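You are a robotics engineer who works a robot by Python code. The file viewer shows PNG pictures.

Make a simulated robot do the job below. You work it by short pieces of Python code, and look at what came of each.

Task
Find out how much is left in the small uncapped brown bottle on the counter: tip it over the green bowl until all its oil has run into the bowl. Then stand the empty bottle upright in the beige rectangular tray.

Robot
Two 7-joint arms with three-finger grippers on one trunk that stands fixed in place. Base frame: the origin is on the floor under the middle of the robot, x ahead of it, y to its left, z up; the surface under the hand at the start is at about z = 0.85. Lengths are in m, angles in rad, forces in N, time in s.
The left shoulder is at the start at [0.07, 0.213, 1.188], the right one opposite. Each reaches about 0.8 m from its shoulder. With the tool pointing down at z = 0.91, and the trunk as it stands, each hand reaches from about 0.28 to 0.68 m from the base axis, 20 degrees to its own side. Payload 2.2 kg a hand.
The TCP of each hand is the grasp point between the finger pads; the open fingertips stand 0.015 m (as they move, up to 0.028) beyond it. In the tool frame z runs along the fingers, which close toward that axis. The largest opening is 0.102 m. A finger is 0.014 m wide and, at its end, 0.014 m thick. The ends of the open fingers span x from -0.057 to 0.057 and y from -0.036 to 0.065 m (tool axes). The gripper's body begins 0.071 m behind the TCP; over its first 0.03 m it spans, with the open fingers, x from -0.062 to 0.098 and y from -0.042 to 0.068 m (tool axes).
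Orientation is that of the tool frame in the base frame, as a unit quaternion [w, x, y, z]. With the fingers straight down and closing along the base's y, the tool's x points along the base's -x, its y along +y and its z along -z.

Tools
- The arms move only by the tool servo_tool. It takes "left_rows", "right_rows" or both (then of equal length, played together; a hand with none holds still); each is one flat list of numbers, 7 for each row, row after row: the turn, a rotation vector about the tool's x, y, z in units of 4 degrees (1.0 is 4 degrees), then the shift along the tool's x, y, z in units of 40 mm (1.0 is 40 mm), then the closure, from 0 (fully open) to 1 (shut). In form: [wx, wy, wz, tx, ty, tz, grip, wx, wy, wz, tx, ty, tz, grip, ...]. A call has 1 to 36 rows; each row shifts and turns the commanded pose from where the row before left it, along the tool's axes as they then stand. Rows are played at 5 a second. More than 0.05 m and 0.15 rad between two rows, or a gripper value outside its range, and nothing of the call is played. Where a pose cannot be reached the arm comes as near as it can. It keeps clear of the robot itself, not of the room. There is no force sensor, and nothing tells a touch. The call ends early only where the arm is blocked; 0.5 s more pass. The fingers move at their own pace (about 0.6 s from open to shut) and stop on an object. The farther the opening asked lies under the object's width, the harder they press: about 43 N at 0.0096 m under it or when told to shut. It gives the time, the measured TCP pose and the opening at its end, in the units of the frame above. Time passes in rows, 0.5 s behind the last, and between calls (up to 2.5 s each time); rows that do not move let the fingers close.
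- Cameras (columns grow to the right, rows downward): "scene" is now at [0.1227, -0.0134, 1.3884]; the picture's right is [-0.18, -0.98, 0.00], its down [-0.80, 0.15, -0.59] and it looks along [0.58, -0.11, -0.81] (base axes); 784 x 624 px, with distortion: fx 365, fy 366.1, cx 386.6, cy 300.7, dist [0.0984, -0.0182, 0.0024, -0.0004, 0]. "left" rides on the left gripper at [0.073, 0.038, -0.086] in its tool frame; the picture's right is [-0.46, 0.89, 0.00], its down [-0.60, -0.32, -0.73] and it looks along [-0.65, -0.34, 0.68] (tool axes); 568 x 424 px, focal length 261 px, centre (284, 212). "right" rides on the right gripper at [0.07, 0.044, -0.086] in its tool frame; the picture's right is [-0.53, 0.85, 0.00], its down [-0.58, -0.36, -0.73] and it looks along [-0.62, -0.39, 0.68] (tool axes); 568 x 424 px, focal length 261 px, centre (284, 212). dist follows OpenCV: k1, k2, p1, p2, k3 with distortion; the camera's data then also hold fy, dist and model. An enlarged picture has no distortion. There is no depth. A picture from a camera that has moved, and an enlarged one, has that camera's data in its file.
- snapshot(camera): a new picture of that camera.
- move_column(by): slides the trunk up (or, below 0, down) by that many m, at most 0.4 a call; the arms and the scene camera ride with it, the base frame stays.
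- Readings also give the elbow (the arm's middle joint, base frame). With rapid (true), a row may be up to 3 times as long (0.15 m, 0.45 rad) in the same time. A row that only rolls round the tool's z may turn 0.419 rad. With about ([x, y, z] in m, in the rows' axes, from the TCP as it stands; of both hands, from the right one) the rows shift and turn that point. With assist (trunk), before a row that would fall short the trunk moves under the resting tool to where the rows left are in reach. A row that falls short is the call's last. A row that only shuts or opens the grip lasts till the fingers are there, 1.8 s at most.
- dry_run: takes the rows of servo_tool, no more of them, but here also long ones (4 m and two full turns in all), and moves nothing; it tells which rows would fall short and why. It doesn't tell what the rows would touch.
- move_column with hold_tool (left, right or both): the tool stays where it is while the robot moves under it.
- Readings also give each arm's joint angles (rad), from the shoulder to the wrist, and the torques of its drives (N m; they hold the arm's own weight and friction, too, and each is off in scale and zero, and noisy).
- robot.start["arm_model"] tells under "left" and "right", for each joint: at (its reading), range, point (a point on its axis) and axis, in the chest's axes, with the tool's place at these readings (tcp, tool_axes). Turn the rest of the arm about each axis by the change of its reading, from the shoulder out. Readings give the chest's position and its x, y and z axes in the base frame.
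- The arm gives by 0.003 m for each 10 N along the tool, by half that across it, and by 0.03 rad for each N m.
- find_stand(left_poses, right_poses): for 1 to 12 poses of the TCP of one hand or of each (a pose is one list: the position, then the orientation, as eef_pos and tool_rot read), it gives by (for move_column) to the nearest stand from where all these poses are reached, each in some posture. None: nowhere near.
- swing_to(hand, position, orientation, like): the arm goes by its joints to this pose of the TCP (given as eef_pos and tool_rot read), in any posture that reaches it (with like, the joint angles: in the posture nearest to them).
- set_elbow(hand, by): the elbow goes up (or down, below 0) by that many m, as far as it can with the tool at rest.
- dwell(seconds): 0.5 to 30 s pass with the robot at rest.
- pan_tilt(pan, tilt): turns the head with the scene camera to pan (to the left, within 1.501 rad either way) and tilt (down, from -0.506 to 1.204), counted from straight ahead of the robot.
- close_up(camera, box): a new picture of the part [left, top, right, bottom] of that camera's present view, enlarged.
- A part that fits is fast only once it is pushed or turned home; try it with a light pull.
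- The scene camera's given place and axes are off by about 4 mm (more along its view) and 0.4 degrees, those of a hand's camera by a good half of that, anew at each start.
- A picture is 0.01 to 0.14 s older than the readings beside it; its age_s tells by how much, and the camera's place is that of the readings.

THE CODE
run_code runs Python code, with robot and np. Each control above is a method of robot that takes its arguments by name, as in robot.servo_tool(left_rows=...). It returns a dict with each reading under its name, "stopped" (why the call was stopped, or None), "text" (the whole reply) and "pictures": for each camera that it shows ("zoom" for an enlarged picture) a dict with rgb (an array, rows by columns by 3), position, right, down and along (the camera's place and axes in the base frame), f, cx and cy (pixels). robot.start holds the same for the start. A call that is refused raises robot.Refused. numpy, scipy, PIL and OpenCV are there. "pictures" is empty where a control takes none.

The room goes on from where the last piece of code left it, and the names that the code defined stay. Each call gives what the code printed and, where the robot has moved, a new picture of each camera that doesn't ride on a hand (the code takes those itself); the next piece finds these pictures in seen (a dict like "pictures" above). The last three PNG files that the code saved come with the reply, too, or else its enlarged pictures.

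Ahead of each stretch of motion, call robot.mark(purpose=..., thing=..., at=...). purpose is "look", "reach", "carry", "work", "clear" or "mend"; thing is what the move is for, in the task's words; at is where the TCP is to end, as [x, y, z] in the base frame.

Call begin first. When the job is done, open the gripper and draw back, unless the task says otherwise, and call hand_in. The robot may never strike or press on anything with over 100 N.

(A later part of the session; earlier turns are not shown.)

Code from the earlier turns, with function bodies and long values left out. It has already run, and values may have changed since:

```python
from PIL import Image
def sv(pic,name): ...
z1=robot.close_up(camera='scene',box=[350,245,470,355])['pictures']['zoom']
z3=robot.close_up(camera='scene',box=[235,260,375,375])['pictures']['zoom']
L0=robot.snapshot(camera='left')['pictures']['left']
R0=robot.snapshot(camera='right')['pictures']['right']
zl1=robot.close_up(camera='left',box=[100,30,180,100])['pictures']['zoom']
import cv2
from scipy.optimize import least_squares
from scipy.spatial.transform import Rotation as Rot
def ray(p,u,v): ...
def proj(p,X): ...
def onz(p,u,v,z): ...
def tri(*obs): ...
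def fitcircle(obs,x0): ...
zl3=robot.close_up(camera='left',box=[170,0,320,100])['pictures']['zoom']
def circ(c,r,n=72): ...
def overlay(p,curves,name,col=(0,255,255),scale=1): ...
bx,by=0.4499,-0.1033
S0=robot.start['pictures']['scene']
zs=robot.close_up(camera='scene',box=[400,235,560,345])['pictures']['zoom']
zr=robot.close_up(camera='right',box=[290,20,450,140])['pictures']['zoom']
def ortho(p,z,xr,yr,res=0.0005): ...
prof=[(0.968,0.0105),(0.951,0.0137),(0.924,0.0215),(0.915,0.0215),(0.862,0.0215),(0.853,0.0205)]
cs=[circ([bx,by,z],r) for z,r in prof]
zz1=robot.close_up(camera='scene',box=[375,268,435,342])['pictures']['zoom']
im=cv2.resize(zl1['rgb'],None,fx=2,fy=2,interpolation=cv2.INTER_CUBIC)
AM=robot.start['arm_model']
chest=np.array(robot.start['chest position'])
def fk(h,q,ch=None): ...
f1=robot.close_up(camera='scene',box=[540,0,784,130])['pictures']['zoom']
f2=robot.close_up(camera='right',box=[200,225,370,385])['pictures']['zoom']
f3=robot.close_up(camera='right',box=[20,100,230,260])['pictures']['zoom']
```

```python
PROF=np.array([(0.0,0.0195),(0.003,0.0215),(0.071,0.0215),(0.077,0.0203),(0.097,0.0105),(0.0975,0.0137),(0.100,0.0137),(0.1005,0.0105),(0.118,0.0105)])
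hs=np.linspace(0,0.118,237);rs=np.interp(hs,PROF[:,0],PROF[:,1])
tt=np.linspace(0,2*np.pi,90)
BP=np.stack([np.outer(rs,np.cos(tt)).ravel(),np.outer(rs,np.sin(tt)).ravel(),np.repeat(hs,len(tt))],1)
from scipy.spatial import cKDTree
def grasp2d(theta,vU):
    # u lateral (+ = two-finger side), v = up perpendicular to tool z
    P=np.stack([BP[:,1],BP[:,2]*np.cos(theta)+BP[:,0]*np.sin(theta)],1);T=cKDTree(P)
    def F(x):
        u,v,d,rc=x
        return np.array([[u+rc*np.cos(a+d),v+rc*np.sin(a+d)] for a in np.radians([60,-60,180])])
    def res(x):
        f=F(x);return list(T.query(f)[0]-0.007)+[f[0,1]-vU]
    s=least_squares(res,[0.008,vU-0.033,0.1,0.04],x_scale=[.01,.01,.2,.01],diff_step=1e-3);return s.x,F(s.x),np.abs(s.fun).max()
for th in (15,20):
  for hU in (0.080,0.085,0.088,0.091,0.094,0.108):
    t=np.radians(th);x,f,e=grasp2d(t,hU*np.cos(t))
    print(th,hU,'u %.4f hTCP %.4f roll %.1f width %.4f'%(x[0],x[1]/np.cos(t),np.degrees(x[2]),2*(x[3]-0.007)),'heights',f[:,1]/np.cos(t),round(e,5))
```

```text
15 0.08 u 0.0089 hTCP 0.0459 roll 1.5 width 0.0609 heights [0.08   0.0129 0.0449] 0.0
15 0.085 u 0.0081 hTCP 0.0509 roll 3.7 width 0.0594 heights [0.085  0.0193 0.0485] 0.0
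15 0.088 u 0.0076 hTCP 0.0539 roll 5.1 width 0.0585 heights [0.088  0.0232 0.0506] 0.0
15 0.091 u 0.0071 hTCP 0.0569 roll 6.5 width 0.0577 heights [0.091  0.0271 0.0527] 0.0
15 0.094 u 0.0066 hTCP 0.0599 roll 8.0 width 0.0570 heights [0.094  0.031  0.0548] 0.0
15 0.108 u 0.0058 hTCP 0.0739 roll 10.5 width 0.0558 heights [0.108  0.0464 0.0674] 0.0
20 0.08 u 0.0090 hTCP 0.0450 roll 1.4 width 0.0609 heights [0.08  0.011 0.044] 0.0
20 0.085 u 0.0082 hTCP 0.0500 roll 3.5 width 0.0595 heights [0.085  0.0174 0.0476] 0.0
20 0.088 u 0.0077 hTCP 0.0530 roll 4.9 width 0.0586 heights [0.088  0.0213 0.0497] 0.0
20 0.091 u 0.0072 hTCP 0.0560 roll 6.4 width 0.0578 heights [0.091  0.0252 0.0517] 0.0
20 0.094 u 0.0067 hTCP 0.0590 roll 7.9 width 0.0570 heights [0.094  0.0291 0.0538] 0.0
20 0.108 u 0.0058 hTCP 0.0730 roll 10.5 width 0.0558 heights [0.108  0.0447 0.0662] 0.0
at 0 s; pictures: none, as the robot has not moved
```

```python
def Rz(a): return Rot.from_rotvec([0,0,a]).as_matrix()
def grasp_R(yaw,theta,side,alpha,roll):
    # side=+1: thumb on the +y (left) side, -1: right side. alpha: the thumb finger's angle in the tool frame
    z=np.array([np.cos(theta),0,-np.sin(theta)]);up=np.array([np.sin(theta),0,np.cos(theta)]);lat=np.array([0,side,0.])
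    t=lat*np.cos(roll)-up*np.sin(roll);s=np.cross(z,t)
    x=t*np.cos(alpha)-s*np.sin(alpha);y=np.cross(z,x)
    return Rz(yaw)@np.stack([x,y,z],1)
def ik(h,p,R,q0,ch=None,w=0.002,qref=None):
    rg=np.array(AM[h]['range']);qref=q0 if qref is None else qref
    def res(q):
        P,RR,_=fk(h,q,ch)
        mid=rg.mean(1);half=(rg[:,1]-rg[:,0])/2
        return np.r_[(P-p),0.2*Rot.from_matrix(RR@R.T).as_rotvec(),w*(q-qref),0.003*((q-mid)/half)**4]
    s=least_squares(res,np.clip(q0,rg[:,0]+1e-3,rg[:,1]-1e-3),bounds=(rg[:,0],rg[:,1]))
    return s.x,np.linalg.norm(s.fun[:6])
TH=np.radians(15);ROLL=np.radians(7.5)
B0=np.array([bx,by,0.85]);BOWL=np.array([0.4272,-0.2512,0.905]);TRAY=np.array([0.495,0.067,0.853])
def mkgrasp(yaw,side,alpha):
    R=grasp_R(yaw,TH,side,alpha,ROLL)
    p=B0+np.array([0,0,0.059])-Rz(yaw)@np.array([0,side*0.0068,0])
    return p,R
for h,side,yaws in (('right',1,(20,20,35)),('right',-1,(15,0,30)),('left',-1,(-25,-30,-10)),('right',1,(35,30,45)),('left',-1,(-10,-15,0))):
  for al in (90,210,330):
    yg,yp,yt=np.radians(yaws)
    p,R=mkgrasp(yg,side,np.radians(al))
    mouth_t=R.T@(B0+[0,0,0.118]-p);base_t=R.T@(B0-p)
    best=None
    for seed in ([0.3,0.6,-0.5,1.8,0,0,0],[0.3,0.6,-0.5,1.8,1.5,0.5,-1.5],[0.3,0.6,-0.5,1.8,-1.5,0.5,1.5],[0.3,0.6,-0.5,1.8,-1.5,0.5,-1.5],[0.3,0.6,-0.5,1.8,1.5,0.5,1.5],robot.start[h+'_joint angles']):
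        q,e=ik(h,p,R,np.array(seed,float),w=0.0003)
        qs=[q];es=[e]
        for tilt in (0,45,90,115,140):
            Rp=Rz(yp)@Rot.from_rotvec([-side*np.radians(tilt),0,0]).as_matrix()@Rz(-yg)@R
            m=BOWL+[0,0,np.interp(tilt,[0,45,90,140],[0.13,0.09,0.055,0.02])]
            q,e=ik(h,m-Rp@mouth_t,Rp,q);qs.append(q);es.append(e)
        Rt=Rz(yt-yg)@R
        q,e=ik(h,TRAY-Rt@base_t,Rt,qs[0]);qs.append(q);es.append(e)
        rg=np.array(AM[h]['range']);qs=np.array(qs)
        marg=np.minimum(qs-rg[:,0],rg[:,1]-qs).min()
        dist=np.linalg.norm(qs[0]-robot.start[h+'_joint angles'])
        if max(es)<0.002: print(h,side,yaws,al,'marg %.2f dist %.2f'%(marg,dist),np.round(qs[0],2),np.round(qs[5],2),np.round(qs[6],2))
```

```text
right 1 (20, 20, 35) 90 marg 0.08 dist 4.98 [-0.16  0.58 -0.54  2.28 -0.32 -0.65  0.6 ] [-0.04  1.31 -0.89  2.18 -1.48 -1.03 -0.21] [ 0.27  0.28 -0.86  1.94 -0.16 -0.67  0.42]
right 1 (20, 20, 35) 90 marg 0.03 dist 4.16 [ 0.62  0.95 -1.48  2.28  2.49  1.   -1.69] [-0.55  0.53  0.09  2.18  0.75  0.19 -2.82] [ 0.89  0.49 -1.6   1.94  2.72  0.88 -1.8 ]
right 1 (20, 20, 35) 90 marg 0.08 dist 5.11 [ 0.09  0.81 -0.86  2.28 -0.53 -0.78  1.04] [ 0.1   1.33 -1.04  2.18 -1.47 -1.08 -0.21] [ 0.47  0.41 -1.11  1.94 -0.3  -0.73  0.8 ]
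right 1 (20, 20, 35) 90 marg 0.08 dist 5.03 [-0.08  0.67 -0.64  2.28 -0.41 -0.69  0.78] [-0.    1.32 -0.93  2.18 -1.48 -1.05 -0.21] [ 0.34  0.33 -0.95  1.94 -0.22 -0.69  0.57]
right 1 (20, 20, 35) 210 marg 0.08 dist 4.04 [ 0.13  0.83 -0.91  2.28 -0.55 -0.8  -1.01] [ 0.13  1.34 -1.09  2.18 -1.46 -1.09 -2.3 ] [ 0.51  0.42 -1.15  1.94 -0.32 -0.74 -1.24]
right 1 (20, 20, 35) 210 marg 0.08 dist 4.11 [-0.12  0.63 -0.59  2.28 -0.37 -0.67 -1.4 ] [-0.01  1.31 -0.92  2.18 -1.48 -1.04 -2.31] [ 0.31  0.31 -0.92  1.94 -0.2  -0.68 -1.58]
right 1 (20, 20, 35) 210 marg 0.00 dist 4.90 [-0.37 -0.12 -0.06  2.28 -2.7   0.71  0.34] [-0.56  0.56  0.07  2.18 -2.25 -0.21 -1.9 ] [-0.09 -0.25 -0.35  1.94 -2.86  0.72  0.37]
right 1 (20, 20, 35) 210 marg 0.08 dist 4.07 [ 0.01  0.76 -0.77  2.28 -0.49 -0.74 -1.16] [ 0.06  1.33 -1.    2.18 -1.47 -1.07 -2.3 ] [ 0.42  0.38 -1.05  1.94 -0.27 -0.72 -1.38]
right 1 (20, 20, 35) 210 marg 0.05 dist 6.35 [ 0.25  0.88 -1.05  2.28  2.55  0.86  2.25] [ 0.22  1.35 -1.19  2.18  1.69  1.11  0.84] [ 0.66  0.47 -1.33  1.94  2.77  0.8   2.11]
right 1 (20, 20, 35) 330 marg 0.08 dist 6.06 [-0.33  0.16 -0.22  2.28  0.18 -0.62  1.86] [-0.52  0.35  0.19  2.18 -0.52  0.16  0.47] [ 0.03 -0.   -0.55  1.94  0.1  -0.66  1.88]
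right 1 (20, 20, 35) 330 marg 0.08 dist 4.95 [ 0.55  0.95 -1.4   2.28  2.5   0.98  0.37] [ 0.39  1.36 -1.37  2.18  1.7   1.15 -1.25] [ 0.85  0.49 -1.55  1.94  2.73  0.87  0.25]
right 1 (20, 20, 35) 330 marg 0.08 dist 6.08 [-0.33  0.19 -0.24  2.28  0.15 -0.61  1.92] [-0.52  0.34  0.19  2.18 -0.57  0.16  0.52] [ 0.04  0.01 -0.56  1.94  0.09 -0.66  1.91]
right 1 (20, 20, 35) 330 marg 0.08 dist 4.94 [ 0.6   0.95 -1.45  2.28  2.49  1.    0.4 ] [ 0.41  1.36 -1.4   2.18  1.71  1.16 -1.24] [ 0.87  0.49 -1.57  1.94  2.72  0.87  0.27]
left -1 (-25, -30, -10) 90 marg 0.16 dist 5.41 [ 0.27  0.18 -1.12  1.96  2.51  0.97  0.81] [ 0.55 -0.19 -1.51  1.42  1.92  1.18 -0.97] [ 0.21  0.51 -0.9   2.14  2.57  1.    0.95]
left -1 (-25, -30, -10) 210 marg 0.19 dist 4.34 [ 0.33  0.21 -1.18  1.96 -0.62 -1.01 -0.17] [ 0.66 -0.19 -1.63  1.42 -1.11 -1.29 -1.97] [ 0.25  0.54 -0.94  2.14 -0.58 -1.03 -0.06]
left -1 (-25, -30, -10) 210 marg 0.19 dist 4.31 [ 0.27  0.18 -1.12  1.96 -0.63 -0.97 -0.24] [ 0.66 -0.19 -1.62  1.42 -1.11 -1.28 -1.97] [ 0.18  0.49 -0.87  2.14 -0.57 -0.99 -0.13]
left -1 (-25, -30, -10) 210 marg 0.19 dist 4.31 [ 0.27  0.18 -1.11  1.96 -0.63 -0.96 -0.25] [ 0.66 -0.19 -1.62  1.42 -1.11 -1.28 -1.97] [ 0.18  0.49 -0.86  2.14 -0.57 -0.98 -0.14]
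left -1 (-25, -30, -10) 210 marg 0.07 dist 6.73 [-0.03 -0.03 -0.82  1.96  2.56  0.74  2.47] [ 0.53 -0.19 -1.49  1.42  1.9   1.16  1.12] [-0.09  0.18 -0.52  2.14  2.68  0.77  2.52]
left -1 (-25, -30, -10) 330 marg 0.17 dist 5.58 [ 0.18  0.13 -1.02  1.96 -0.63 -0.9   1.74] [ 0.64 -0.19 -1.6   1.42 -1.13 -1.27  0.12] [ 0.07  0.4  -0.73  2.14 -0.55 -0.91  1.8 ]
left -1 (-25, -30, -10) 330 marg 0.05 dist 4.51 [ 0.26  0.18 -1.11  1.96  2.51  0.96 -1.29] [ 0.78 -0.2  -1.75  1.42  2.16  1.4  -2.95] [ 0.2   0.51 -0.89  2.14  2.57  1.   -1.15]
left -1 (-25, -30, -10) 330 marg 0.17 dist 5.59 [ 0.2   0.14 -1.05  1.96 -0.63 -0.92  1.77] [ 0.64 -0.19 -1.6   1.42 -1.13 -1.27  0.12] [ 0.09  0.41 -0.75  2.14 -0.56 -0.92  1.83]
left -1 (-25, -30, -10) 330 marg 0.17 dist 5.59 [ 0.2   0.14 -1.04  1.96 -0.63 -0.92  1.77] [ 0.64 -0.19 -1.6   1.42 -1.13 -1.27  0.12] [ 0.09  0.41 -0.75  2.14 -0.56 -0.92  1.83]
right 1 (35, 30, 45) 90 marg 0.18 dist 4.74 [-0.06  0.79 -0.54  2.22  0.11 -0.4   0.39] [-0.47  0.36  0.27  2.1  -0.89  0.4  -1.16] [ 0.35  0.38 -0.88  1.91  0.17 -0.54  0.22]
right 1 (35, 30, 45) 90 marg 0.00 dist 4.09 [ 0.86  1.08 -1.68  2.22  2.38  0.65 -1.48] [-0.46  1.15 -0.28  2.09  1.27  0.66 -3.  ] [ 1.13  0.54 -1.83  1.91  2.65  0.69 -1.55]
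right 1 (35, 30, 45) 90 marg 0.18 dist 4.92 [ 0.27  1.01 -0.99  2.22 -0.47 -0.46  1.17] [ 0.24  1.4  -1.17  2.1  -1.64 -0.98  0.05] [ 0.68  0.53 -1.29  1.91 -0.2  -0.55  0.92]
right 1 (35, 30, 45) 90 marg 0.18 dist 4.77 [-0.02  0.84 -0.61  2.22 -0.01 -0.4   0.55] [-0.45  0.32  0.3   2.1  -0.98  0.44 -1.09] [ 0.41  0.42 -0.96  1.91  0.1  -0.53  0.36]
right 1 (35, 30, 45) 210 marg 0.18 dist 3.75 [ 0.26  1.01 -0.97  2.22 -0.45 -0.46 -0.95] [ 0.22  1.39 -1.14  2.1  -1.64 -0.98 -2.04] [ 0.67  0.53 -1.28  1.91 -0.19 -0.55 -1.2 ]
right 1 (35, 30, 45) 210 marg 0.04 dist 3.87 [-0.    0.85 -0.63  2.22 -0.05 -0.4  -1.5 ] [-0.35  0.07  0.46  2.1  -1.32  0.71 -2.96] [ 0.44  0.43 -0.99  1.91  0.07 -0.53 -1.67]
right 1 (35, 30, 45) 210 marg 0.18 dist 4.62 [-0.27  0.18 -0.06  2.22 -2.32  0.76  0.29] [-0.54  0.9  -0.05  2.1  -2.2  -0.42 -1.73] [ 0.04 -0.05 -0.4   1.91 -2.61  0.76  0.38]
right 1 (35, 30, 45) 210 marg 0.18 dist 3.77 [ 0.19  0.98 -0.88  2.22 -0.37 -0.44 -1.06] [ 0.17  1.39 -1.09  2.1  -1.65 -0.97 -2.04] [ 0.62  0.51 -1.21  1.91 -0.14 -0.54 -1.3 ]
right 1 (35, 30, 45) 330 marg 0.18 dist 5.94 [-0.25  0.36 -0.17  2.22  0.74 -0.62  1.55] [-0.53  0.66  0.11  2.09  0.17  0.27 -0.01] [ 0.09  0.06 -0.5   1.91  0.49 -0.69  1.6 ]
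right 1 (35, 30, 45) 330 marg 0.18 dist 4.97 [ 0.83  1.09 -1.65  2.22  2.39  0.64  0.6 ] [ 0.53  1.41 -1.48  2.09  1.53  1.04 -1.  ] [ 1.11  0.54 -1.81  1.91  2.66  0.69  0.53]
right 1 (35, 30, 45) 330 marg 0.18 dist 5.95 [-0.23  0.47 -0.24  2.22  0.65 -0.55  1.71] [-0.53  0.63  0.12  2.09  0.06  0.27  0.1 ] [ 0.12  0.11 -0.55  1.91  0.46 -0.66  1.69]
right 1 (35, 30, 45) 330 marg 0.18 dist 4.97 [ 0.86  1.08 -1.68  2.22  2.38  0.65  0.62] [ 0.54  1.41 -1.49  2.09  1.53  1.04 -1.  ] [ 1.12  0.54 -1.82  1.91  2.65  0.69  0.54]
left -1 (-10, -15, 0) 90 marg 0.01 dist 5.27 [ 0.17 -0.01 -1.1   1.85  2.23  1.14  0.89] [ 0.48 -0.37 -1.49  1.2   1.83  1.41 -0.99] [ 0.1   0.31 -0.81  2.09  2.4   1.1   0.87]
left -1 (-10, -15, 0) 210 marg 0.03 dist 4.56 [ 0.3   0.04 -1.22  1.85 -0.85 -1.26 -0.06] [ 0.52 -0.37 -1.54  1.2  -1.26 -1.45 -2.03] [ 0.24  0.41 -0.96  2.09 -0.71 -1.21 -0.04]
left -1 (-10, -15, 0) 210 marg 0.03 dist 4.54 [ 0.27  0.03 -1.19  1.85 -0.87 -1.23 -0.08] [ 0.52 -0.37 -1.54  1.2  -1.26 -1.45 -2.03] [ 0.21  0.39 -0.93  2.09 -0.72 -1.19 -0.06]
left -1 (-10, -15, 0) 210 marg 0.00 dist 6.70 [-0.09 -0.19 -0.86  1.85  2.12  0.86  2.76] [ 0.48 -0.37 -1.49  1.2   1.82  1.41  1.1 ] [-0.14  0.   -0.51  2.09  2.41  0.81  2.59]
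left -1 (-10, -15, 0) 330 marg 0.03 dist 5.85 [ 0.21  0.01 -1.14  1.85 -0.89 -1.18  1.97] [ 0.52 -0.37 -1.53  1.2  -1.27 -1.44  0.07] [ 0.13  0.33 -0.85  2.09 -0.74 -1.13  1.95]
left -1 (-10, -15, 0) 330 marg 0.00 dist 4.30 [ 0.17 -0.01 -1.1   1.85  2.22  1.14 -1.21] [ 0.69 -0.38 -1.72  1.2   2.11  1.6  -3.  ] [ 0.1   0.31 -0.81  2.09  2.4   1.09 -1.23]
left -1 (-10, -15, 0) 330 marg 0.03 dist 5.85 [ 0.21  0.01 -1.14  1.85 -0.9  -1.18  1.97] [ 0.52 -0.37 -1.53  1.2  -1.27 -1.44  0.07] [ 0.13  0.33 -0.84  2.09 -0.74 -1.13  1.95]
left -1 (-10, -15, 0) 330 marg 0.03 dist 5.85 [ 0.23  0.02 -1.15  1.85 -0.89 -1.2   1.98] [ 0.52 -0.37 -1.53  1.2  -1.27 -1.44  0.07] [ 0.14  0.34 -0.86  2.09 -0.74 -1.13  1.96]
at 0 s; pictures: none, as the robot has not moved
```

```python
from scipy.spatial.transform import Slerp
def q2R(q): return Rot.from_quat([q[1],q[2],q[3],q[0]]).as_matrix()
def R2q(R):
    x,y,z,w=Rot.from_matrix(R).as_quat();return [w,x,y,z]
def pose(r,h='left'): return np.array(r[h+'_eef_pos']),q2R(r[h+'_tool_rot'])
def rows_from(p,R,path):
    out=[]
    for (p1,R1,g) in path:
        w=Rot.from_matrix(R.T@R1).as_rotvec();t=R.T@(p1-p)
        out+=list(np.degrees(w)/4)+list(t/0.04)+[float(g)]
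        p,R=p1,R1
    return [float(v) for v in out]
def maxstep(rows):
    a=np.array(rows).reshape(-1,7);return np.radians(4)*np.linalg.norm(a[:,:3],axis=1).max(),0.04*np.linalg.norm(a[:,3:6],axis=1).max()
def ease(s): return s*s*(3-2*s)
def bez(P,s):
    P=[np.array(p,float) for p in P]
    while len(P)>1: P=[(1-s)*a+s*b for a,b in zip(P[:-1],P[1:])]
    return P[0]
def slerp(R0,R1,s): return R0@Rot.from_rotvec(s*Rot.from_matrix(R0.T@R1).as_rotvec()).as_matrix()
YG,YP,YT=np.radians([-32,-35,-20]);SIDE=-1
pg,Rg=mkgrasp(YG,SIDE,np.radians(210))
ppre=pg-0.08*Rg[:,2]
p0,R0_=pose(robot.start)
N=24
appr=[]
for i in range(1,N+1):
    s=ease(i/N)
    appr.append((bez([p0,p0+[-0.02,-0.03,-0.12],ppre-0.03*Rg[:,2]+[0,0,0.06],ppre],s),slerp(R0_,Rg,s),0.2*min(1,s*1.5)))
rows=rows_from(p0,R0_,appr);print(maxstep(rows),pg,ppre)
mouth_t=Rg.T@(B0+[0,0,0.118]-pg);base_t=Rg.T@(B0-pg)
def pourR(tilt,yp): return Rz(yp)@Rot.from_rotvec([-SIDE*np.radians(tilt),0,0]).as_matrix()@Rz(-YG)@Rg
rest=[(pg,Rg,0.2),(pg+[0,0,0.06],Rg,0.2)]
for tilt in (45,90,115,140,90,30):
    Rp=pourR(tilt,YP);m=BOWL+[0,0,np.interp(tilt,[0,45,90,140],[0.13,0.09,0.055,0.02])]
    rest.append((m-Rp@mouth_t,Rp,0.2))
Rt=Rz(YT-YG)@Rg
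rest+=[(TRAY-Rt@base_t+[0,0,0.05],Rt,0.2),(TRAY-Rt@base_t,Rt,0.2)]
r=robot.dry_run(left_rows=rows_from(p0,R0_,appr+rest));print(r['text']);print(r.keys())
```

```text
(np.float64(0.12885805098793815), np.float64(0.031084218313224294)) [ 0.4535 -0.0975  0.909 ] [ 0.388  -0.0566  0.9297]
left hand would fall short: row 20, 21, 22, 23, 24, 25, 26, 27, 28, 29, 30, 31, 32, 33, 34 (row 20: the arm would meet the robot's body; short by 0.009 m and 0.07 rad; another posture of the arm reaches the last pose; with assist the robot looks for a place from which the rows are in reach)
dict_keys(['stopped', 'text', 'left hand would fall short', 'pictures'])
at 0 s; pictures: scene
```

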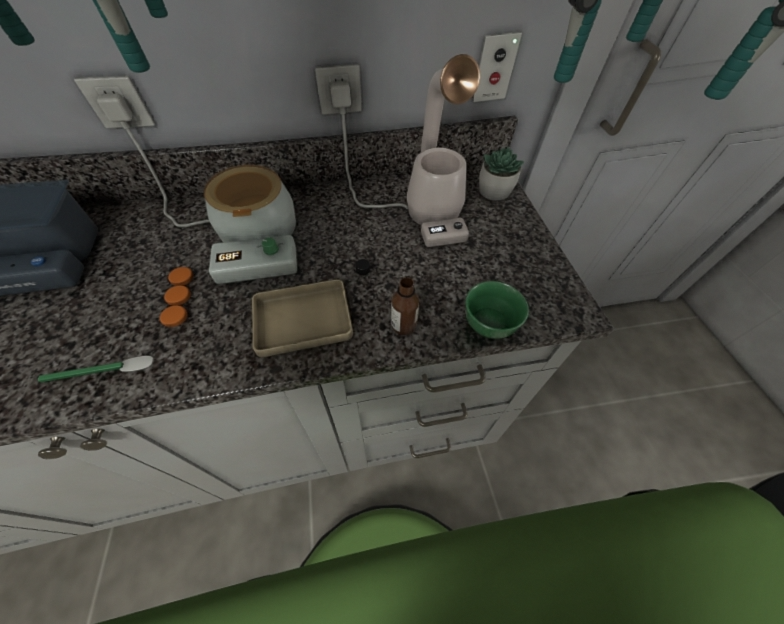

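```python
def plan(yg,yp,yt,back=0.075,N=22):
    global YG,YP,YT,pg,Rg,ppre,mouth_t,base_t
    YG,YP,YT=np.radians([yg,yp,yt])
    pg,Rg=mkgrasp(YG,SIDE,np.radians(210));ppre=pg-back*Rg[:,2]
    appr=[]
    for i in range(1,N+1):
        s=ease(i/N)
        appr.append((bez([p0,p0+[-0.0,-0.03,-0.12],ppre-0.02*Rg[:,2]+[0,0,0.06],ppre],s),slerp(R0_,Rg,s),0.2*min(1,s*1.5)))
    mouth_t=Rg.T@(B0+[0,0,0.118]-pg);base_t=Rg.T@(B0-pg)
    rest=[(pg,Rg,0.2),(pg+[0,0,0.06],Rg,0.2)]
    for tilt in (45,90,115,140,90,30):
        Rp=pourR(tilt,YP);m=BOWL+[0,0,np.interp(tilt,[0,45,90,140],[0.13,0.09,0.055,0.02])]
        rest.append((m-Rp@mouth_t,Rp,0.2))
    Rt=Rz(YT-YG)@Rg
    rest+=[(TRAY-Rt@base_t+[0,0,0.05],Rt,0.2),(TRAY-Rt@base_t,Rt,0.2),(TRAY-Rt@base_t-0.06*Rt[:,2],Rt,0.2)]
    return appr,rest
for y in ((-40,-45,-30),(-48,-50,-35),(-55,-55,-40),(-62,-62,-45)):
    appr,rest=plan(*y)
    r=robot.dry_run(left_rows=rows_from(p0,R0_,appr+rest));print(y,r['text'])
```

```text
(-40, -45, -30) left hand would fall short: row 16, 17, 18, 19, 20, 21, 22, 23, 24, 25, 26, 27, 28, 29, 30, 31, 32, 33 (row 16: the arm would meet the robot's body; short by 0.011 m and 0.07 rad; another posture of the arm reaches the last pose; with assist the robot looks for a place from which the rows are in reach)
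(-48, -50, -35) left hand would fall short: row 15, 16, 17, 18, 19, 20, 21, 22, 23, 24, 25, 26, 27, 28, 29, 30, 31, 32, 33 (row 15: joint 4, 5 at its end (1 is at the shoulder); short by 0.017 m and 0.087 rad; another posture of the arm reaches the last pose; with assist the robot looks for a place from which the rows are in reach)
(-55, -55, -40) left hand would fall short: row 15, 16, 17, 18, 19, 20, 21, 22, 23, 24, 25, 26, 27, 28, 29, 30, 31, 32, 33 (row 15: joint 4, 5 at its end (1 is at the shoulder); short by 0.022 m and 0.122 rad; another posture of the arm reaches the last pose; with assist the robot looks for a place from which the rows are in reach)
(-62, -62, -45) left hand would fall short: row 15, 16, 17, 18, 19, 20, 21, 22, 23, 24, 25, 26, 27, 28, 29, 30, 31, 32, 33 (row 15: joint 5, 7 at its end (1 is at the shoulder); short by 0.005 m and 0.035 rad; another posture of the arm reaches the last pose; with assist the robot looks for a place from which the rows are in reach)
at 0 s; pictures: scene
```

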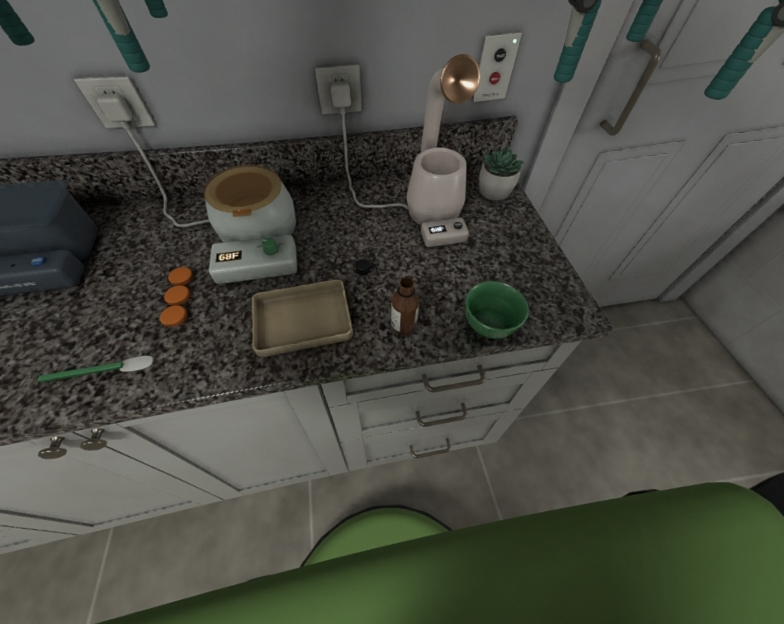

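```python
def P7(p,R): return [float(v) for v in list(p)+R2q(R)]
for y in ((-32,-35,-20),(-40,-45,-30),(-48,-50,-35),(-55,-55,-40)):
    appr,rest=plan(*y)
    ps=[P7(ppre,Rg)]+[P7(p,R) for p,R,g in rest]
    r=robot.find_stand(left_poses=ps);print(y,r['text'])
    q=np.array([0.3,0.3,-1.1,2.0,-0.5,-0.9,-0.2]);
    for p,R,g in [(ppre,Rg,0)]+rest:
        q,e=ik('left',p,R,q,w=0.0005);pts=fk('left',q)[2];print('   ',np.round(q,2),round(e,4),'elbow',np.round(pts[3],2),'wrist',np.round(pts[5],2))
```

```text
(-32, -35, -20) by: 0.0
    [ 0.17  0.39 -1.13  2.26 -0.55 -0.96 -0.33] 0.0 elbow [0.13 0.3  0.9 ] wrist [0.22 0.05 0.98]
    [ 0.36  0.28 -1.16  1.98 -0.49 -0.88 -0.24] 0.0 elbow [0.18 0.27 0.91] wrist [0.28 0.01 0.96]
    [ 0.47  0.26 -1.16  2.13 -0.35 -1.07 -0.31] 0.0 elbow [0.22 0.27 0.93] wrist [0.28 0.01 1.02]
    [ 0.66 -0.12 -1.46  1.66 -0.62 -1.24 -0.72] 0.0 elbow [0.25 0.15 0.96] wrist [ 0.26 -0.13  1.  ]
    [ 0.61 -0.12 -1.48  1.58 -0.9  -1.22 -1.35] 0.0 elbow [0.24 0.15 0.95] wrist [ 0.26 -0.13  0.97]
    [ 0.59 -0.13 -1.49  1.52 -1.06 -1.17 -1.68] 0.0 elbow [0.24 0.15 0.94] wrist [ 0.26 -0.13  0.95]
    [ 0.59 -0.14 -1.53  1.46 -1.18 -1.11 -1.99] 0.0 elbow [0.23 0.14 0.94] wrist [ 0.26 -0.14  0.93]
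    [ 0.58 -0.12 -1.44  1.58 -0.93 -1.19 -1.37] 0.0 elbow [0.23 0.15 0.94] wrist [ 0.26 -0.13  0.97]
    [ 0.66 -0.12 -1.43  1.68 -0.55 -1.22 -0.53] 0.0 elbow [0.25 0.15 0.96] wrist [ 0.26 -0.13  1.01]
    [ 0.36  0.68 -0.91  2.27 -0.28 -0.96 -0.18] 0.0 elbow [0.17 0.38 0.96] wrist [0.3  0.14 1.02]
    [ 0.25  0.64 -0.9   2.14 -0.42 -0.81 -0.12] 0.0 elbow [0.15 0.38 0.94] wrist [0.3  0.14 0.97]
    [ 0.1   0.76 -0.87  2.35 -0.49 -0.87 -0.1 ] 0.0001 elbow [0.11 0.41 0.96] wrist [0.25 0.16 0.98]
(-40, -45, -30) by: 0.0
    [ 0.27  0.52 -1.13  2.27 -0.36 -0.82 -0.34] 0.0 elbow [0.16 0.34 0.93] wrist [0.24 0.08 0.98]
    [ 0.41  0.35 -1.15  1.99 -0.32 -0.74 -0.32] 0.0 elbow [0.2  0.29 0.92] wrist [0.3  0.03 0.96]
    [ 0.52  0.35 -1.15  2.13 -0.18 -0.93 -0.37] 0.0 elbow [0.23 0.29 0.94] wrist [0.3  0.03 1.02]
    [ 0.73 -0.02 -1.46  1.7  -0.5  -1.05 -0.74] 0.0 elbow [0.27 0.18 0.97] wrist [ 0.29 -0.1   1.  ]
    [ 0.69 -0.03 -1.49  1.63 -0.81 -1.04 -1.31] 0.0 elbow [0.26 0.18 0.96] wrist [ 0.28 -0.1   0.97]
    [ 0.66 -0.04 -1.5   1.58 -0.99 -0.99 -1.62] 0.0 elbow [0.26 0.17 0.95] wrist [ 0.28 -0.11  0.95]
    [ 0.66 -0.05 -1.53  1.52 -1.15 -0.93 -1.91] 0.0 elbow [0.25 0.17 0.95] wrist [ 0.28 -0.11  0.93]
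    [ 0.64 -0.03 -1.44  1.63 -0.84 -1.   -1.36] 0.0 elbow [0.25 0.17 0.95] wrist [ 0.28 -0.1   0.97]
    [ 0.71 -0.03 -1.41  1.73 -0.42 -1.03 -0.59] 0.0 elbow [0.27 0.18 0.96] wrist [ 0.29 -0.1   1.01]
    [ 0.44  0.82 -0.95  2.24 -0.13 -0.73 -0.18] 0.0 elbow [0.18 0.42 0.99] wrist [0.32 0.18 1.02]
    [ 0.32  0.76 -0.93  2.12 -0.27 -0.6  -0.16] 0.0 elbow [0.16 0.4  0.97] wrist [0.32 0.18 0.97]
    [ 0.16  0.92 -0.85  2.32 -0.35 -0.62 -0.08] 0.0 elbow [0.12 0.44 0.99] wrist [0.27 0.2  0.98]
(-48, -50, -35) by: 0.0
    [ 0.4   0.64 -1.17  2.25 -0.19 -0.65 -0.35] 0.0 elbow [0.18 0.37 0.95] wrist [0.27 0.11 0.98]
    [ 0.49  0.42 -1.17  1.97 -0.14 -0.6  -0.4 ] 0.0 elbow [0.21 0.31 0.94] wrist [0.32 0.05 0.96]
    [ 0.59  0.43 -1.15  2.11  0.01 -0.77 -0.45] 0.0 elbow [0.24 0.31 0.96] wrist [0.32 0.05 1.02]
    [ 0.76  0.02 -1.45  1.71 -0.44 -0.95 -0.77] 0.0 elbow [0.28 0.19 0.97] wrist [ 0.3  -0.09  1.  ]
    [ 0.73  0.01 -1.49  1.63 -0.78 -0.94 -1.29] 0.0 elbow [0.27 0.19 0.96] wrist [ 0.3  -0.09  0.97]
    [ 0.69  0.   -1.5   1.59 -0.97 -0.89 -1.59] 0.0 elbow [0.26 0.19 0.96] wrist [ 0.3  -0.09  0.95]
    [ 0.68 -0.01 -1.53  1.53 -1.16 -0.83 -1.85] 0.0 elbow [0.26 0.18 0.95] wrist [ 0.29 -0.1   0.93]
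    [ 0.66  0.   -1.43  1.63 -0.8  -0.89 -1.35] 0.0 elbow [0.26 0.19 0.95] wrist [ 0.3  -0.09  0.97]
    [ 0.73  0.01 -1.39  1.73 -0.34 -0.92 -0.64] 0.0 elbow [0.27 0.19 0.96] wrist [ 0.3  -0.09  1.01]
    [ 0.48  0.87 -0.96  2.21 -0.03 -0.6  -0.24] 0.0 elbow [0.18 0.43 1.  ] wrist [0.33 0.19 1.02]
    [ 0.34  0.8  -0.92  2.09 -0.16 -0.48 -0.23] 0.0 elbow [0.16 0.41 0.98] wrist [0.33 0.19 0.97]
    [ 0.16  0.97 -0.82  2.28 -0.24 -0.48 -0.14] 0.0 elbow [0.12 0.45 1.  ] wrist [0.28 0.22 0.98]
(-55, -55, -40) by: 0.0
    [ 0.54  0.73 -1.24  2.2  -0.04 -0.48 -0.37] 0.0 elbow [0.2  0.39 0.98] wrist [0.3  0.13 0.98]
    [ 0.59  0.48 -1.24  1.94  0.03 -0.46 -0.47] 0.0 elbow [0.23 0.33 0.96] wrist [0.34 0.07 0.96]
    [ 0.68  0.49 -1.19  2.08  0.18 -0.63 -0.52] 0.0 elbow [0.25 0.33 0.98] wrist [0.34 0.07 1.02]
    [ 0.78  0.05 -1.44  1.7  -0.38 -0.83 -0.8 ] 0.0 elbow [0.28 0.2  0.97] wrist [ 0.31 -0.08  1.  ]
    [ 0.75  0.04 -1.48  1.63 -0.75 -0.82 -1.28] 0.0 elbow [0.28 0.2  0.97] wrist [ 0.31 -0.08  0.97]
    [ 0.72  0.03 -1.49  1.59 -0.97 -0.78 -1.54] 0.0 elbow [0.27 0.19 0.96] wrist [ 0.31 -0.08  0.95]
    [ 0.7   0.02 -1.52  1.53 -1.18 -0.73 -1.79] 0.0 elbow [0.27 0.19 0.96] wrist [ 0.31 -0.08  0.93]
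    [ 0.69  0.04 -1.42  1.63 -0.76 -0.78 -1.34] 0.0 elbow [0.27 0.2  0.96] wrist [ 0.31 -0.08  0.97]
    [ 0.75  0.04 -1.38  1.73 -0.26 -0.81 -0.7 ] 0.0 elbow [0.28 0.2  0.97] wrist [ 0.32 -0.08  1.01]
    [ 0.52  0.91 -0.98  2.18  0.09 -0.48 -0.32] 0.0 elbow [0.18 0.44 1.02] wrist [0.34 0.2  1.02]
    [ 0.39  0.84 -0.94  2.05 -0.02 -0.37 -0.34] 0.0 elbow [0.17 0.42 0.99] wrist [0.34 0.2  0.97]
    [ 0.19  1.01 -0.8   2.23 -0.08 -0.34 -0.26] 0.0 elbow [0.12 0.46 1.02] wrist [0.3  0.24 0.98]
at 0 s; pictures: scene
```

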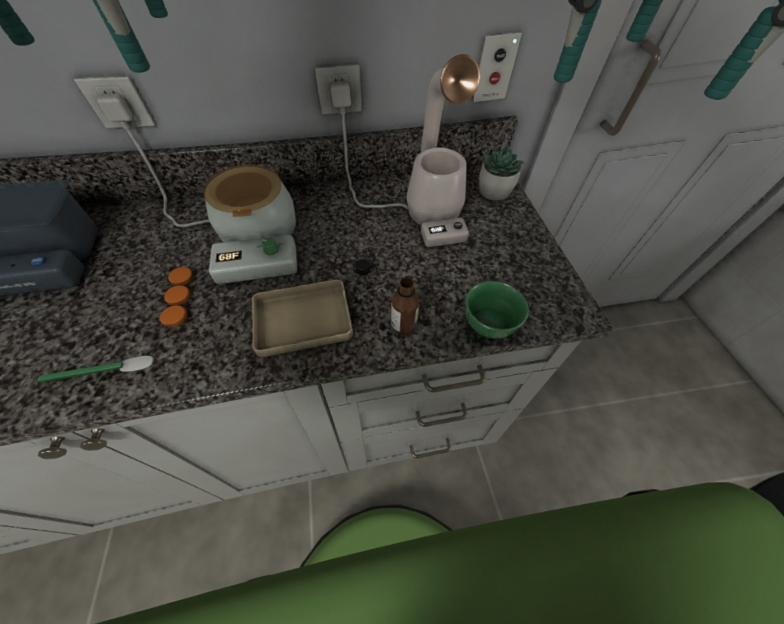

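```python
def grip_spheres(width):
    S=[];r=width/2+0.007;fw=0.013*(1-(max(0,r-0.0225)/0.0355)**2)
    for a in np.radians([90,210,330]):
        e=np.array([np.cos(a),np.sin(a),0])
        for z in np.linspace(-0.03,0.009,9): S.append([*(e*r+[0,0,z+fw]),0.0075])
        k=e*(r+0.007)+[0,0,-0.036+fw];S.append([*k,0.011])
        b=e*0.028+[0,0,-0.075]
        for s in np.linspace(0,1,6): S.append([*(k*(1-s)+b*s),0.009])
    for z in np.linspace(-0.076,-0.24,18):
        rr=0.044 if z>-0.10 else 0.05
        for a in np.linspace(0,2*np.pi,16,endpoint=False): S.append([(rr-0.005)*np.cos(a),(rr-0.005)*np.sin(a),z,0.005])
    S.append([0.078,0.041,-0.095,0.028])
    return np.array(S)
def rect(x0,x1,y0,y1,z,n=40):
    return np.array([[x,y,z] for x in np.linspace(x0,x1,n) for y in (y0,y1)]+[[x,y,z] for y in np.linspace(y0,y1,n) for x in (x0,x1)])
OBS={'tray':cKDTree(np.vstack([rect(0.434,0.556,-0.013,0.148,z) for z in (0.862,0.874)])),
     'bowl':cKDTree(np.vstack([circ([BOWL[0],BOWL[1],z],r) for z,r in ((0.907,0.05),(0.895,0.05),(0.88,0.047),(0.866,0.04),(0.855,0.03))])),
     'machine':cKDTree(np.vstack([rect(0.6,0.8,0.06,0.22,z) for z in (0.89,)]+[rect(0.66,0.8,0.06,0.22,0.98)]+[rect(0.61,0.78,-0.28,-0.17,0.89),rect(0.67,0.78,-0.28,-0.17,0.98),circ([0.69,-0.232,1.13],0.04)]))}
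botT=cKDTree(BP+B0)
def clear(p,R,width,bottle=True,held=None):
    S=grip_spheres(width);C=S[:,:3]@R.T+p;rad=S[:,3]
    if held is not None:
        C=np.vstack([C,held@R.T+p]);rad=np.r_[rad,np.zeros(len(held))]
    o={k:(T.query(C)[0]-rad).min() for k,T in OBS.items()}
    o['counter']=(np.hypot(np.maximum(0.376-C[:,0],0),np.maximum(C[:,2]-0.85,0))-rad).min()
    if bottle:o['bottle']=(botT.query(C)[0]-rad).min()
    return {k:round(float(v),4) for k,v in o.items()}
appr,rest=plan(-48,-50,-35)
ppre=pg-0.075*Rg[:,2]+[0,0,0.03]
qpre,e=ik('left',ppre,Rg,np.array([0.55,0.66,-1.25,2.25,-0.15,-0.75,-0.35]),w=0.001);print(qpre,e,ppre)
qs=np.array(robot.start['left_joint angles'])
for s in np.linspace(0,1,13):
    P,R,pts=fk('left',qs+(qpre-qs)*s)
    d=ppre-p0;u=np.clip((P-p0)@d/(d@d),0,1)
    print(round(s,2),P,round(np.linalg.norm(P-p0-u*d),3),clear(P,R,0.102),np.round(pts[3],2))
for s in np.linspace(0,1,9):
    P=bez([ppre,pg-0.04*Rg[:,2],pg],s);print(P,clear(P,Rg,0.08))
```

```text
[ 0.5031  0.6571 -1.2005  2.3241 -0.1282 -0.7453 -0.3198] 4.0814228972859545e-05 [ 0.4065 -0.0449  0.9584]
0.0 [0.498  0.1409 1.2798] 0.001 {'tray': 0.3894, 'bowl': 0.4728, 'machine': 0.3041, 'counter': 0.4133, 'bottle': 0.358} [0.3  0.29 1.36]
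0.08 [0.5109 0.0857 1.2202] 0.036 {'tray': 0.3185, 'bowl': 0.3966, 'machine': 0.2462, 'counter': 0.3424, 'bottle': 0.2835} [0.32 0.3  1.33]
0.17 [0.507  0.0306 1.1722] 0.06 {'tray': 0.2669, 'bowl': 0.3329, 'machine': 0.2094, 'counter': 0.2843, 'bottle': 0.2258} [0.34 0.31 1.29]
0.25 [ 0.4923 -0.02    1.1385] 0.081 {'tray': 0.2229, 'bowl': 0.2872, 'machine': 0.1944, 'counter': 0.2447, 'bottle': 0.168} [0.35 0.31 1.25]
0.33 [ 0.4738 -0.0624  1.1188] 0.101 {'tray': 0.2028, 'bowl': 0.2346, 'machine': 0.1822, 'counter': 0.2256, 'bottle': 0.1218} [0.35 0.32 1.21]
0.42 [ 0.4574 -0.0941  1.1097] 0.12 {'tray': 0.2113, 'bowl': 0.1999, 'machine': 0.1862, 'counter': 0.2192, 'bottle': 0.1102} [0.35 0.33 1.17]
0.5 [ 0.4467 -0.1141  1.1061] 0.135 {'tray': 0.1897, 'bowl': 0.1721, 'machine': 0.1962, 'counter': 0.2033, 'bottle': 0.0892} [0.34 0.34 1.13]
0.58 [ 0.4427 -0.1225  1.1017] 0.139 {'tray': 0.1724, 'bowl': 0.1523, 'machine': 0.1864, 'counter': 0.1814, 'bottle': 0.0649} [0.33 0.34 1.1 ]
0.67 [ 0.4437 -0.1205  1.0913] 0.133 {'tray': 0.1517, 'bowl': 0.1372, 'machine': 0.178, 'counter': 0.1628, 'bottle': 0.0451} [0.31 0.35 1.06]
0.75 [ 0.4455 -0.1099  1.0713] 0.115 {'tray': 0.1335, 'bowl': 0.1248, 'machine': 0.1879, 'counter': 0.1465, 'bottle': 0.0375} [0.29 0.36 1.03]
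0.83 [ 0.443  -0.0926  1.041 ] 0.086 {'tray': 0.1172, 'bowl': 0.1153, 'machine': 0.1898, 'counter': 0.131, 'bottle': 0.0361} [0.26 0.36 1.01]
0.92 [ 0.4312 -0.0705  1.002 ] 0.047 {'tray': 0.084, 'bowl': 0.1125, 'machine': 0.1697, 'counter': 0.1078, 'bottle': 0.0394} [0.23 0.37 0.99]
1.0 [ 0.4065 -0.0449  0.9584] 0.0 {'tray': 0.0307, 'bowl': 0.1225, 'machine': 0.1806, 'counter': 0.0541, 'bottle': 0.0542} [0.2  0.38 0.97]
[ 0.4065 -0.0449  0.9584] {'tray': 0.04, 'bowl': 0.1207, 'machine': 0.1856, 'counter': 0.0608, 'bottle': 0.0429}
[ 0.4122 -0.0513  0.9491] {'tray': 0.0335, 'bowl': 0.1107, 'machine': 0.1762, 'counter': 0.0515, 'bottle': 0.0318}
[ 0.418  -0.0577  0.9407] {'tray': 0.0264, 'bowl': 0.1012, 'machine': 0.1673, 'counter': 0.0431, 'bottle': 0.0219}
[ 0.4239 -0.0643  0.9332] {'tray': 0.017, 'bowl': 0.0922, 'machine': 0.1588, 'counter': 0.0355, 'bottle': 0.014}
[ 0.4299 -0.0709  0.9265] {'tray': 0.0098, 'bowl': 0.0838, 'machine': 0.1508, 'counter': 0.0289, 'bottle': 0.0091}
[ 0.436  -0.0777  0.9208] {'tray': 0.0077, 'bowl': 0.0758, 'machine': 0.1433, 'counter': 0.0232, 'bottle': 0.0066}
[ 0.4422 -0.0846  0.916 ] {'tray': 0.011, 'bowl': 0.0682, 'machine': 0.1365, 'counter': 0.0184, 'bottle': 0.0048}
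[ 0.4485 -0.0916  0.912 ] {'tray': 0.0168, 'bowl': 0.061, 'machine': 0.1302, 'counter': 0.0144, 'bottle': 0.0043}
[ 0.455  -0.0987  0.909 ] {'tray': 0.0216, 'bowl': 0.0538, 'machine': 0.1247, 'counter': 0.0114, 'bottle': 0.0042}
at 0 s; pictures: none, as the robot has not moved
```

```python
appr,rest=plan(-42,-48,-35)
ppre=pg-0.08*Rg[:,2]+[0,0,0.05]
qpre,e=ik('left',ppre,Rg,np.array([0.55,0.62,-1.25,2.3,-0.15,-0.9,-0.35]),w=0.001);print(qpre,e,ppre)
for s in np.linspace(0.4,1,9):
    P,R,pts=fk('left',qs+(qpre-qs)*s)
    d=ppre-p0;u=np.clip((P-p0)@d/(d@d),0,1)
    print(round(s,2),P,round(np.linalg.norm(P-p0-u*d),3),clear(P,R,0.102),np.round(pts[3],2),np.round(pts[5],2))
for s in np.linspace(0,1,9):
    P=bez([ppre,pg-0.045*Rg[:,2]+[0,0,0.004],pg],s);print(P,clear(P,Rg,0.08))
print(robot.find_stand(left_poses=[P7(ppre,Rg),P7(pg,Rg)])['text'])
```

```text
[ 0.4651  0.5758 -1.189   2.4121 -0.2123 -0.9661 -0.3147] 6.73810038846101e-05 [ 0.397  -0.0465  0.9797]
0.4 [ 0.4524 -0.1119  1.1127] 0.13 {'tray': 0.2156, 'bowl': 0.196, 'machine': 0.1758, 'counter': 0.2231, 'bottle': 0.1102} [0.35 0.32 1.18] [0.5  0.08 1.2 ]
0.48 [ 0.4389 -0.1334  1.1127] 0.146 {'tray': 0.2096, 'bowl': 0.1737, 'machine': 0.1887, 'counter': 0.2154, 'bottle': 0.1039} [0.35 0.32 1.14] [0.47 0.07 1.16]
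0.55 [ 0.432  -0.144   1.1139] 0.154 {'tray': 0.1951, 'bowl': 0.1588, 'machine': 0.1985, 'counter': 0.199, 'bottle': 0.0814} [0.34 0.33 1.11] [0.44 0.07 1.12]
0.62 [ 0.431  -0.1443  1.1115] 0.153 {'tray': 0.1682, 'bowl': 0.1484, 'machine': 0.1864, 'counter': 0.1843, 'bottle': 0.0663} [0.32 0.33 1.07] [0.41 0.07 1.09]
0.7 [ 0.4332 -0.1359  1.1017] 0.142 {'tray': 0.1522, 'bowl': 0.1392, 'machine': 0.1813, 'counter': 0.1669, 'bottle': 0.0572} [0.3  0.34 1.04] [0.38 0.07 1.07]
0.78 [ 0.4349 -0.1204  1.0825] 0.119 {'tray': 0.148, 'bowl': 0.1301, 'machine': 0.1941, 'counter': 0.1536, 'bottle': 0.0576} [0.28 0.34 1.01] [0.35 0.07 1.05]
0.85 [ 0.4318 -0.0994  1.0542] 0.087 {'tray': 0.1352, 'bowl': 0.1223, 'machine': 0.2081, 'counter': 0.1476, 'bottle': 0.0583} [0.26 0.35 0.99] [0.31 0.08 1.04]
0.92 [ 0.4201 -0.0744  1.0187] 0.047 {'tray': 0.0984, 'bowl': 0.1195, 'machine': 0.1931, 'counter': 0.1223, 'bottle': 0.0412} [0.23 0.35 0.97] [0.28 0.08 1.04]
1.0 [ 0.3971 -0.0466  0.9797] 0.0 {'tray': 0.0537, 'bowl': 0.1278, 'machine': 0.1949, 'counter': 0.0754, 'bottle': 0.0628} [0.2  0.36 0.95] [0.24 0.09 1.03]
[ 0.397  -0.0465  0.9797] {'tray': 0.0614, 'bowl': 0.1269, 'machine': 0.1991, 'counter': 0.0821, 'bottle': 0.0535}
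[ 0.4034 -0.0523  0.9666] {'tray': 0.0498, 'bowl': 0.1145, 'machine': 0.1933, 'counter': 0.0689, 'bottle': 0.0436}
[ 0.41   -0.0583  0.9546] {'tray': 0.0412, 'bowl': 0.1031, 'machine': 0.1888, 'counter': 0.057, 'bottle': 0.032}
[ 0.4169 -0.0644  0.944 ] {'tray': 0.0326, 'bowl': 0.0926, 'machine': 0.1816, 'counter': 0.0463, 'bottle': 0.0202}
[ 0.4239 -0.0708  0.9345] {'tray': 0.0215, 'bowl': 0.083, 'machine': 0.1715, 'counter': 0.0369, 'bottle': 0.0113}
[ 0.4312 -0.0773  0.9263] {'tray': 0.014, 'bowl': 0.0742, 'machine': 0.1619, 'counter': 0.0287, 'bottle': 0.0072}
[ 0.4387 -0.0841  0.9193] {'tray': 0.0125, 'bowl': 0.0663, 'machine': 0.153, 'counter': 0.0217, 'bottle': 0.0062}
[ 0.4465 -0.0911  0.9135] {'tray': 0.017, 'bowl': 0.0589, 'machine': 0.1448, 'counter': 0.0159, 'bottle': 0.0048}
[ 0.4545 -0.0982  0.909 ] {'tray': 0.0231, 'bowl': 0.052, 'machine': 0.1372, 'counter': 0.0114, 'bottle': 0.0042}
by: 0.0
at 0 s; pictures: scene
```

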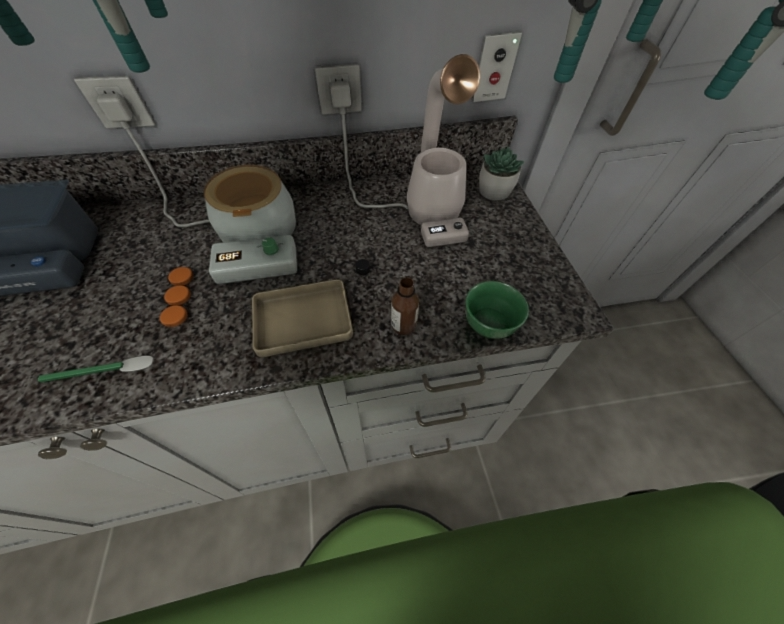

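```python
ppre=pg-0.077*Rg[:,2]+[0,0,0.048]
qpre,e=ik('left',ppre,Rg,qpre,w=0.001)
robot.mark(purpose='reach',thing='small uncapped brown bottle',at=[float(v) for v in pg])
r=robot.swing_to(hand='left',position=[float(v) for v in ppre],orientation=[float(v) for v in R2q(Rg)],like=[float(v) for v in qpre])
print(r['text']);last=r
P,R=pose(r);print(P-ppre,np.degrees(Rot.from_matrix(Rg.T@R).as_rotvec()))
L1=robot.snapshot(camera='left')['pictures']['left']
prof=[(0.968,0.0105),(0.949,0.0137),(0.921,0.0215),(0.852,0.0215)]
cs=[circ([bx,by,z],r) for z,r in prof]
overlay(L1,cs+[circ(BOWL,0.05)],'o1.png',scale=2)
```

```text
t: 4.5
left_eef_pos: [0.4001, -0.0472, 0.9779]
left_tool_rot: [0.594, 0.648, 0.457, 0.135]
left_width: 0.0999
left_joint angles: [0.775, 0.63, -1.501, 2.396, -0.316, -1.031, 0.012]
left_joint torques: [8.69, -0.12, 5.11, 7.41, -0.66, 0.69, 0.13]
left_elbow: [0.2526, 0.3692, 1.0]
right_eef_pos: [0.4006, -0.2586, 1.2712]
right_tool_rot: [0.0, 0.001, 1.0, 0.0]
right_width: 0.0996
right_joint angles: [2.438, 0.853, -1.768, 1.595, -0.97, 2.009, -2.318]
right_joint torques: [10.14, -4.12, 4.7, -3.12, 0.06, -0.05, 0.07]
right_elbow: [0.218, -0.4219, 1.3529]
trunk travel left (down, up): [-0.725, 0.215]
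chest position: [-0.0008, -0.0002, 1.1874]
chest axes: [[1.0, 0.0, 0.0], [0.0, 1.0, 0.0001], [0.0, -0.0001, 1.0]]
head pan, tilt: [-0.182, 0.942]
[0.0009 0.0013 0.001 ] [-0.0582 -0.0266  0.1116]
at 5 s; pictures: scene, o1.png
```

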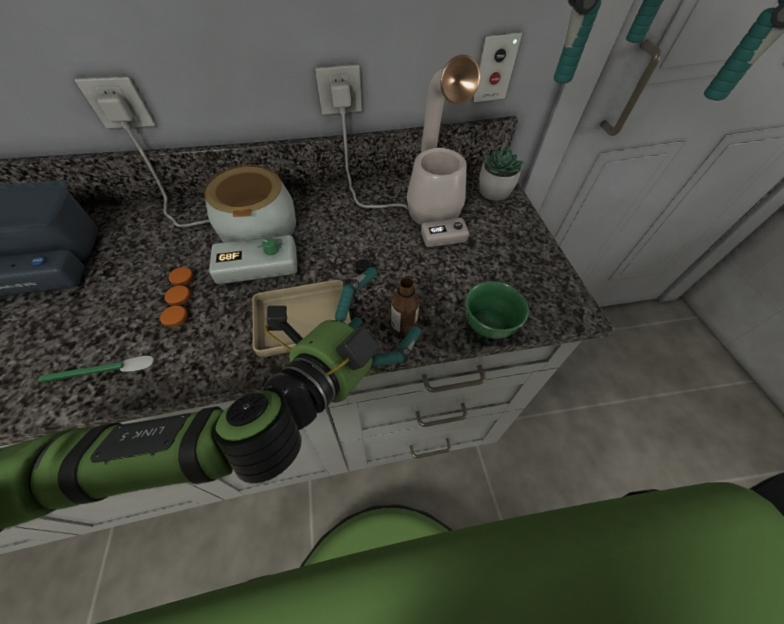

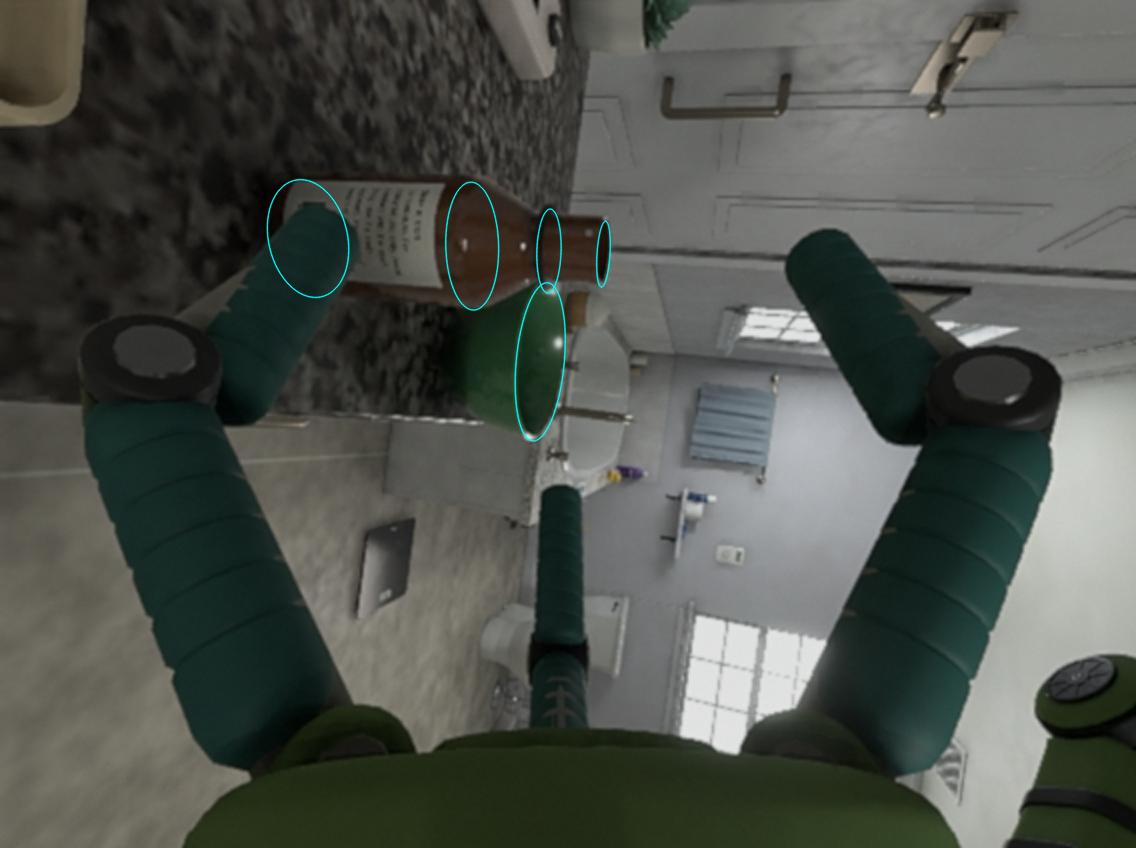

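```python
zb=robot.close_up(camera='left',box=[120,60,330,215])['pictures']['zoom']
def bright(p,g=0.6):
    q=dict(p);q['rgb']=(255*(p['rgb']/255.)**g).astype(np.uint8);return q
overlay(bright(zb),cs+[circ(BOWL,0.05)],'o1.png',scale=2)
zg=robot.close_up(camera='scene',box=[250,250,440,420])['pictures']['zoom']
P,R=pose(last)
def tcirc(z,r): return circ([0,0,z],r)@R.T+P
overlay(bright(zg),[tcirc(-0.076,0.042),tcirc(-0.14,0.042),tcirc(-0.076,0.06)]+[np.array([[0.058*np.cos(a),0.058*np.sin(a),z] for z in (-0.034,0.015)])@R.T+P for a in np.radians([90,210,330])],'o2.png',scale=1.5)
R1=robot.snapshot(camera='right')['pictures']['right'];sv(R1,'R1.png')
```

```text
at 5 s; pictures: o1.png, o2.png, R1.png
```

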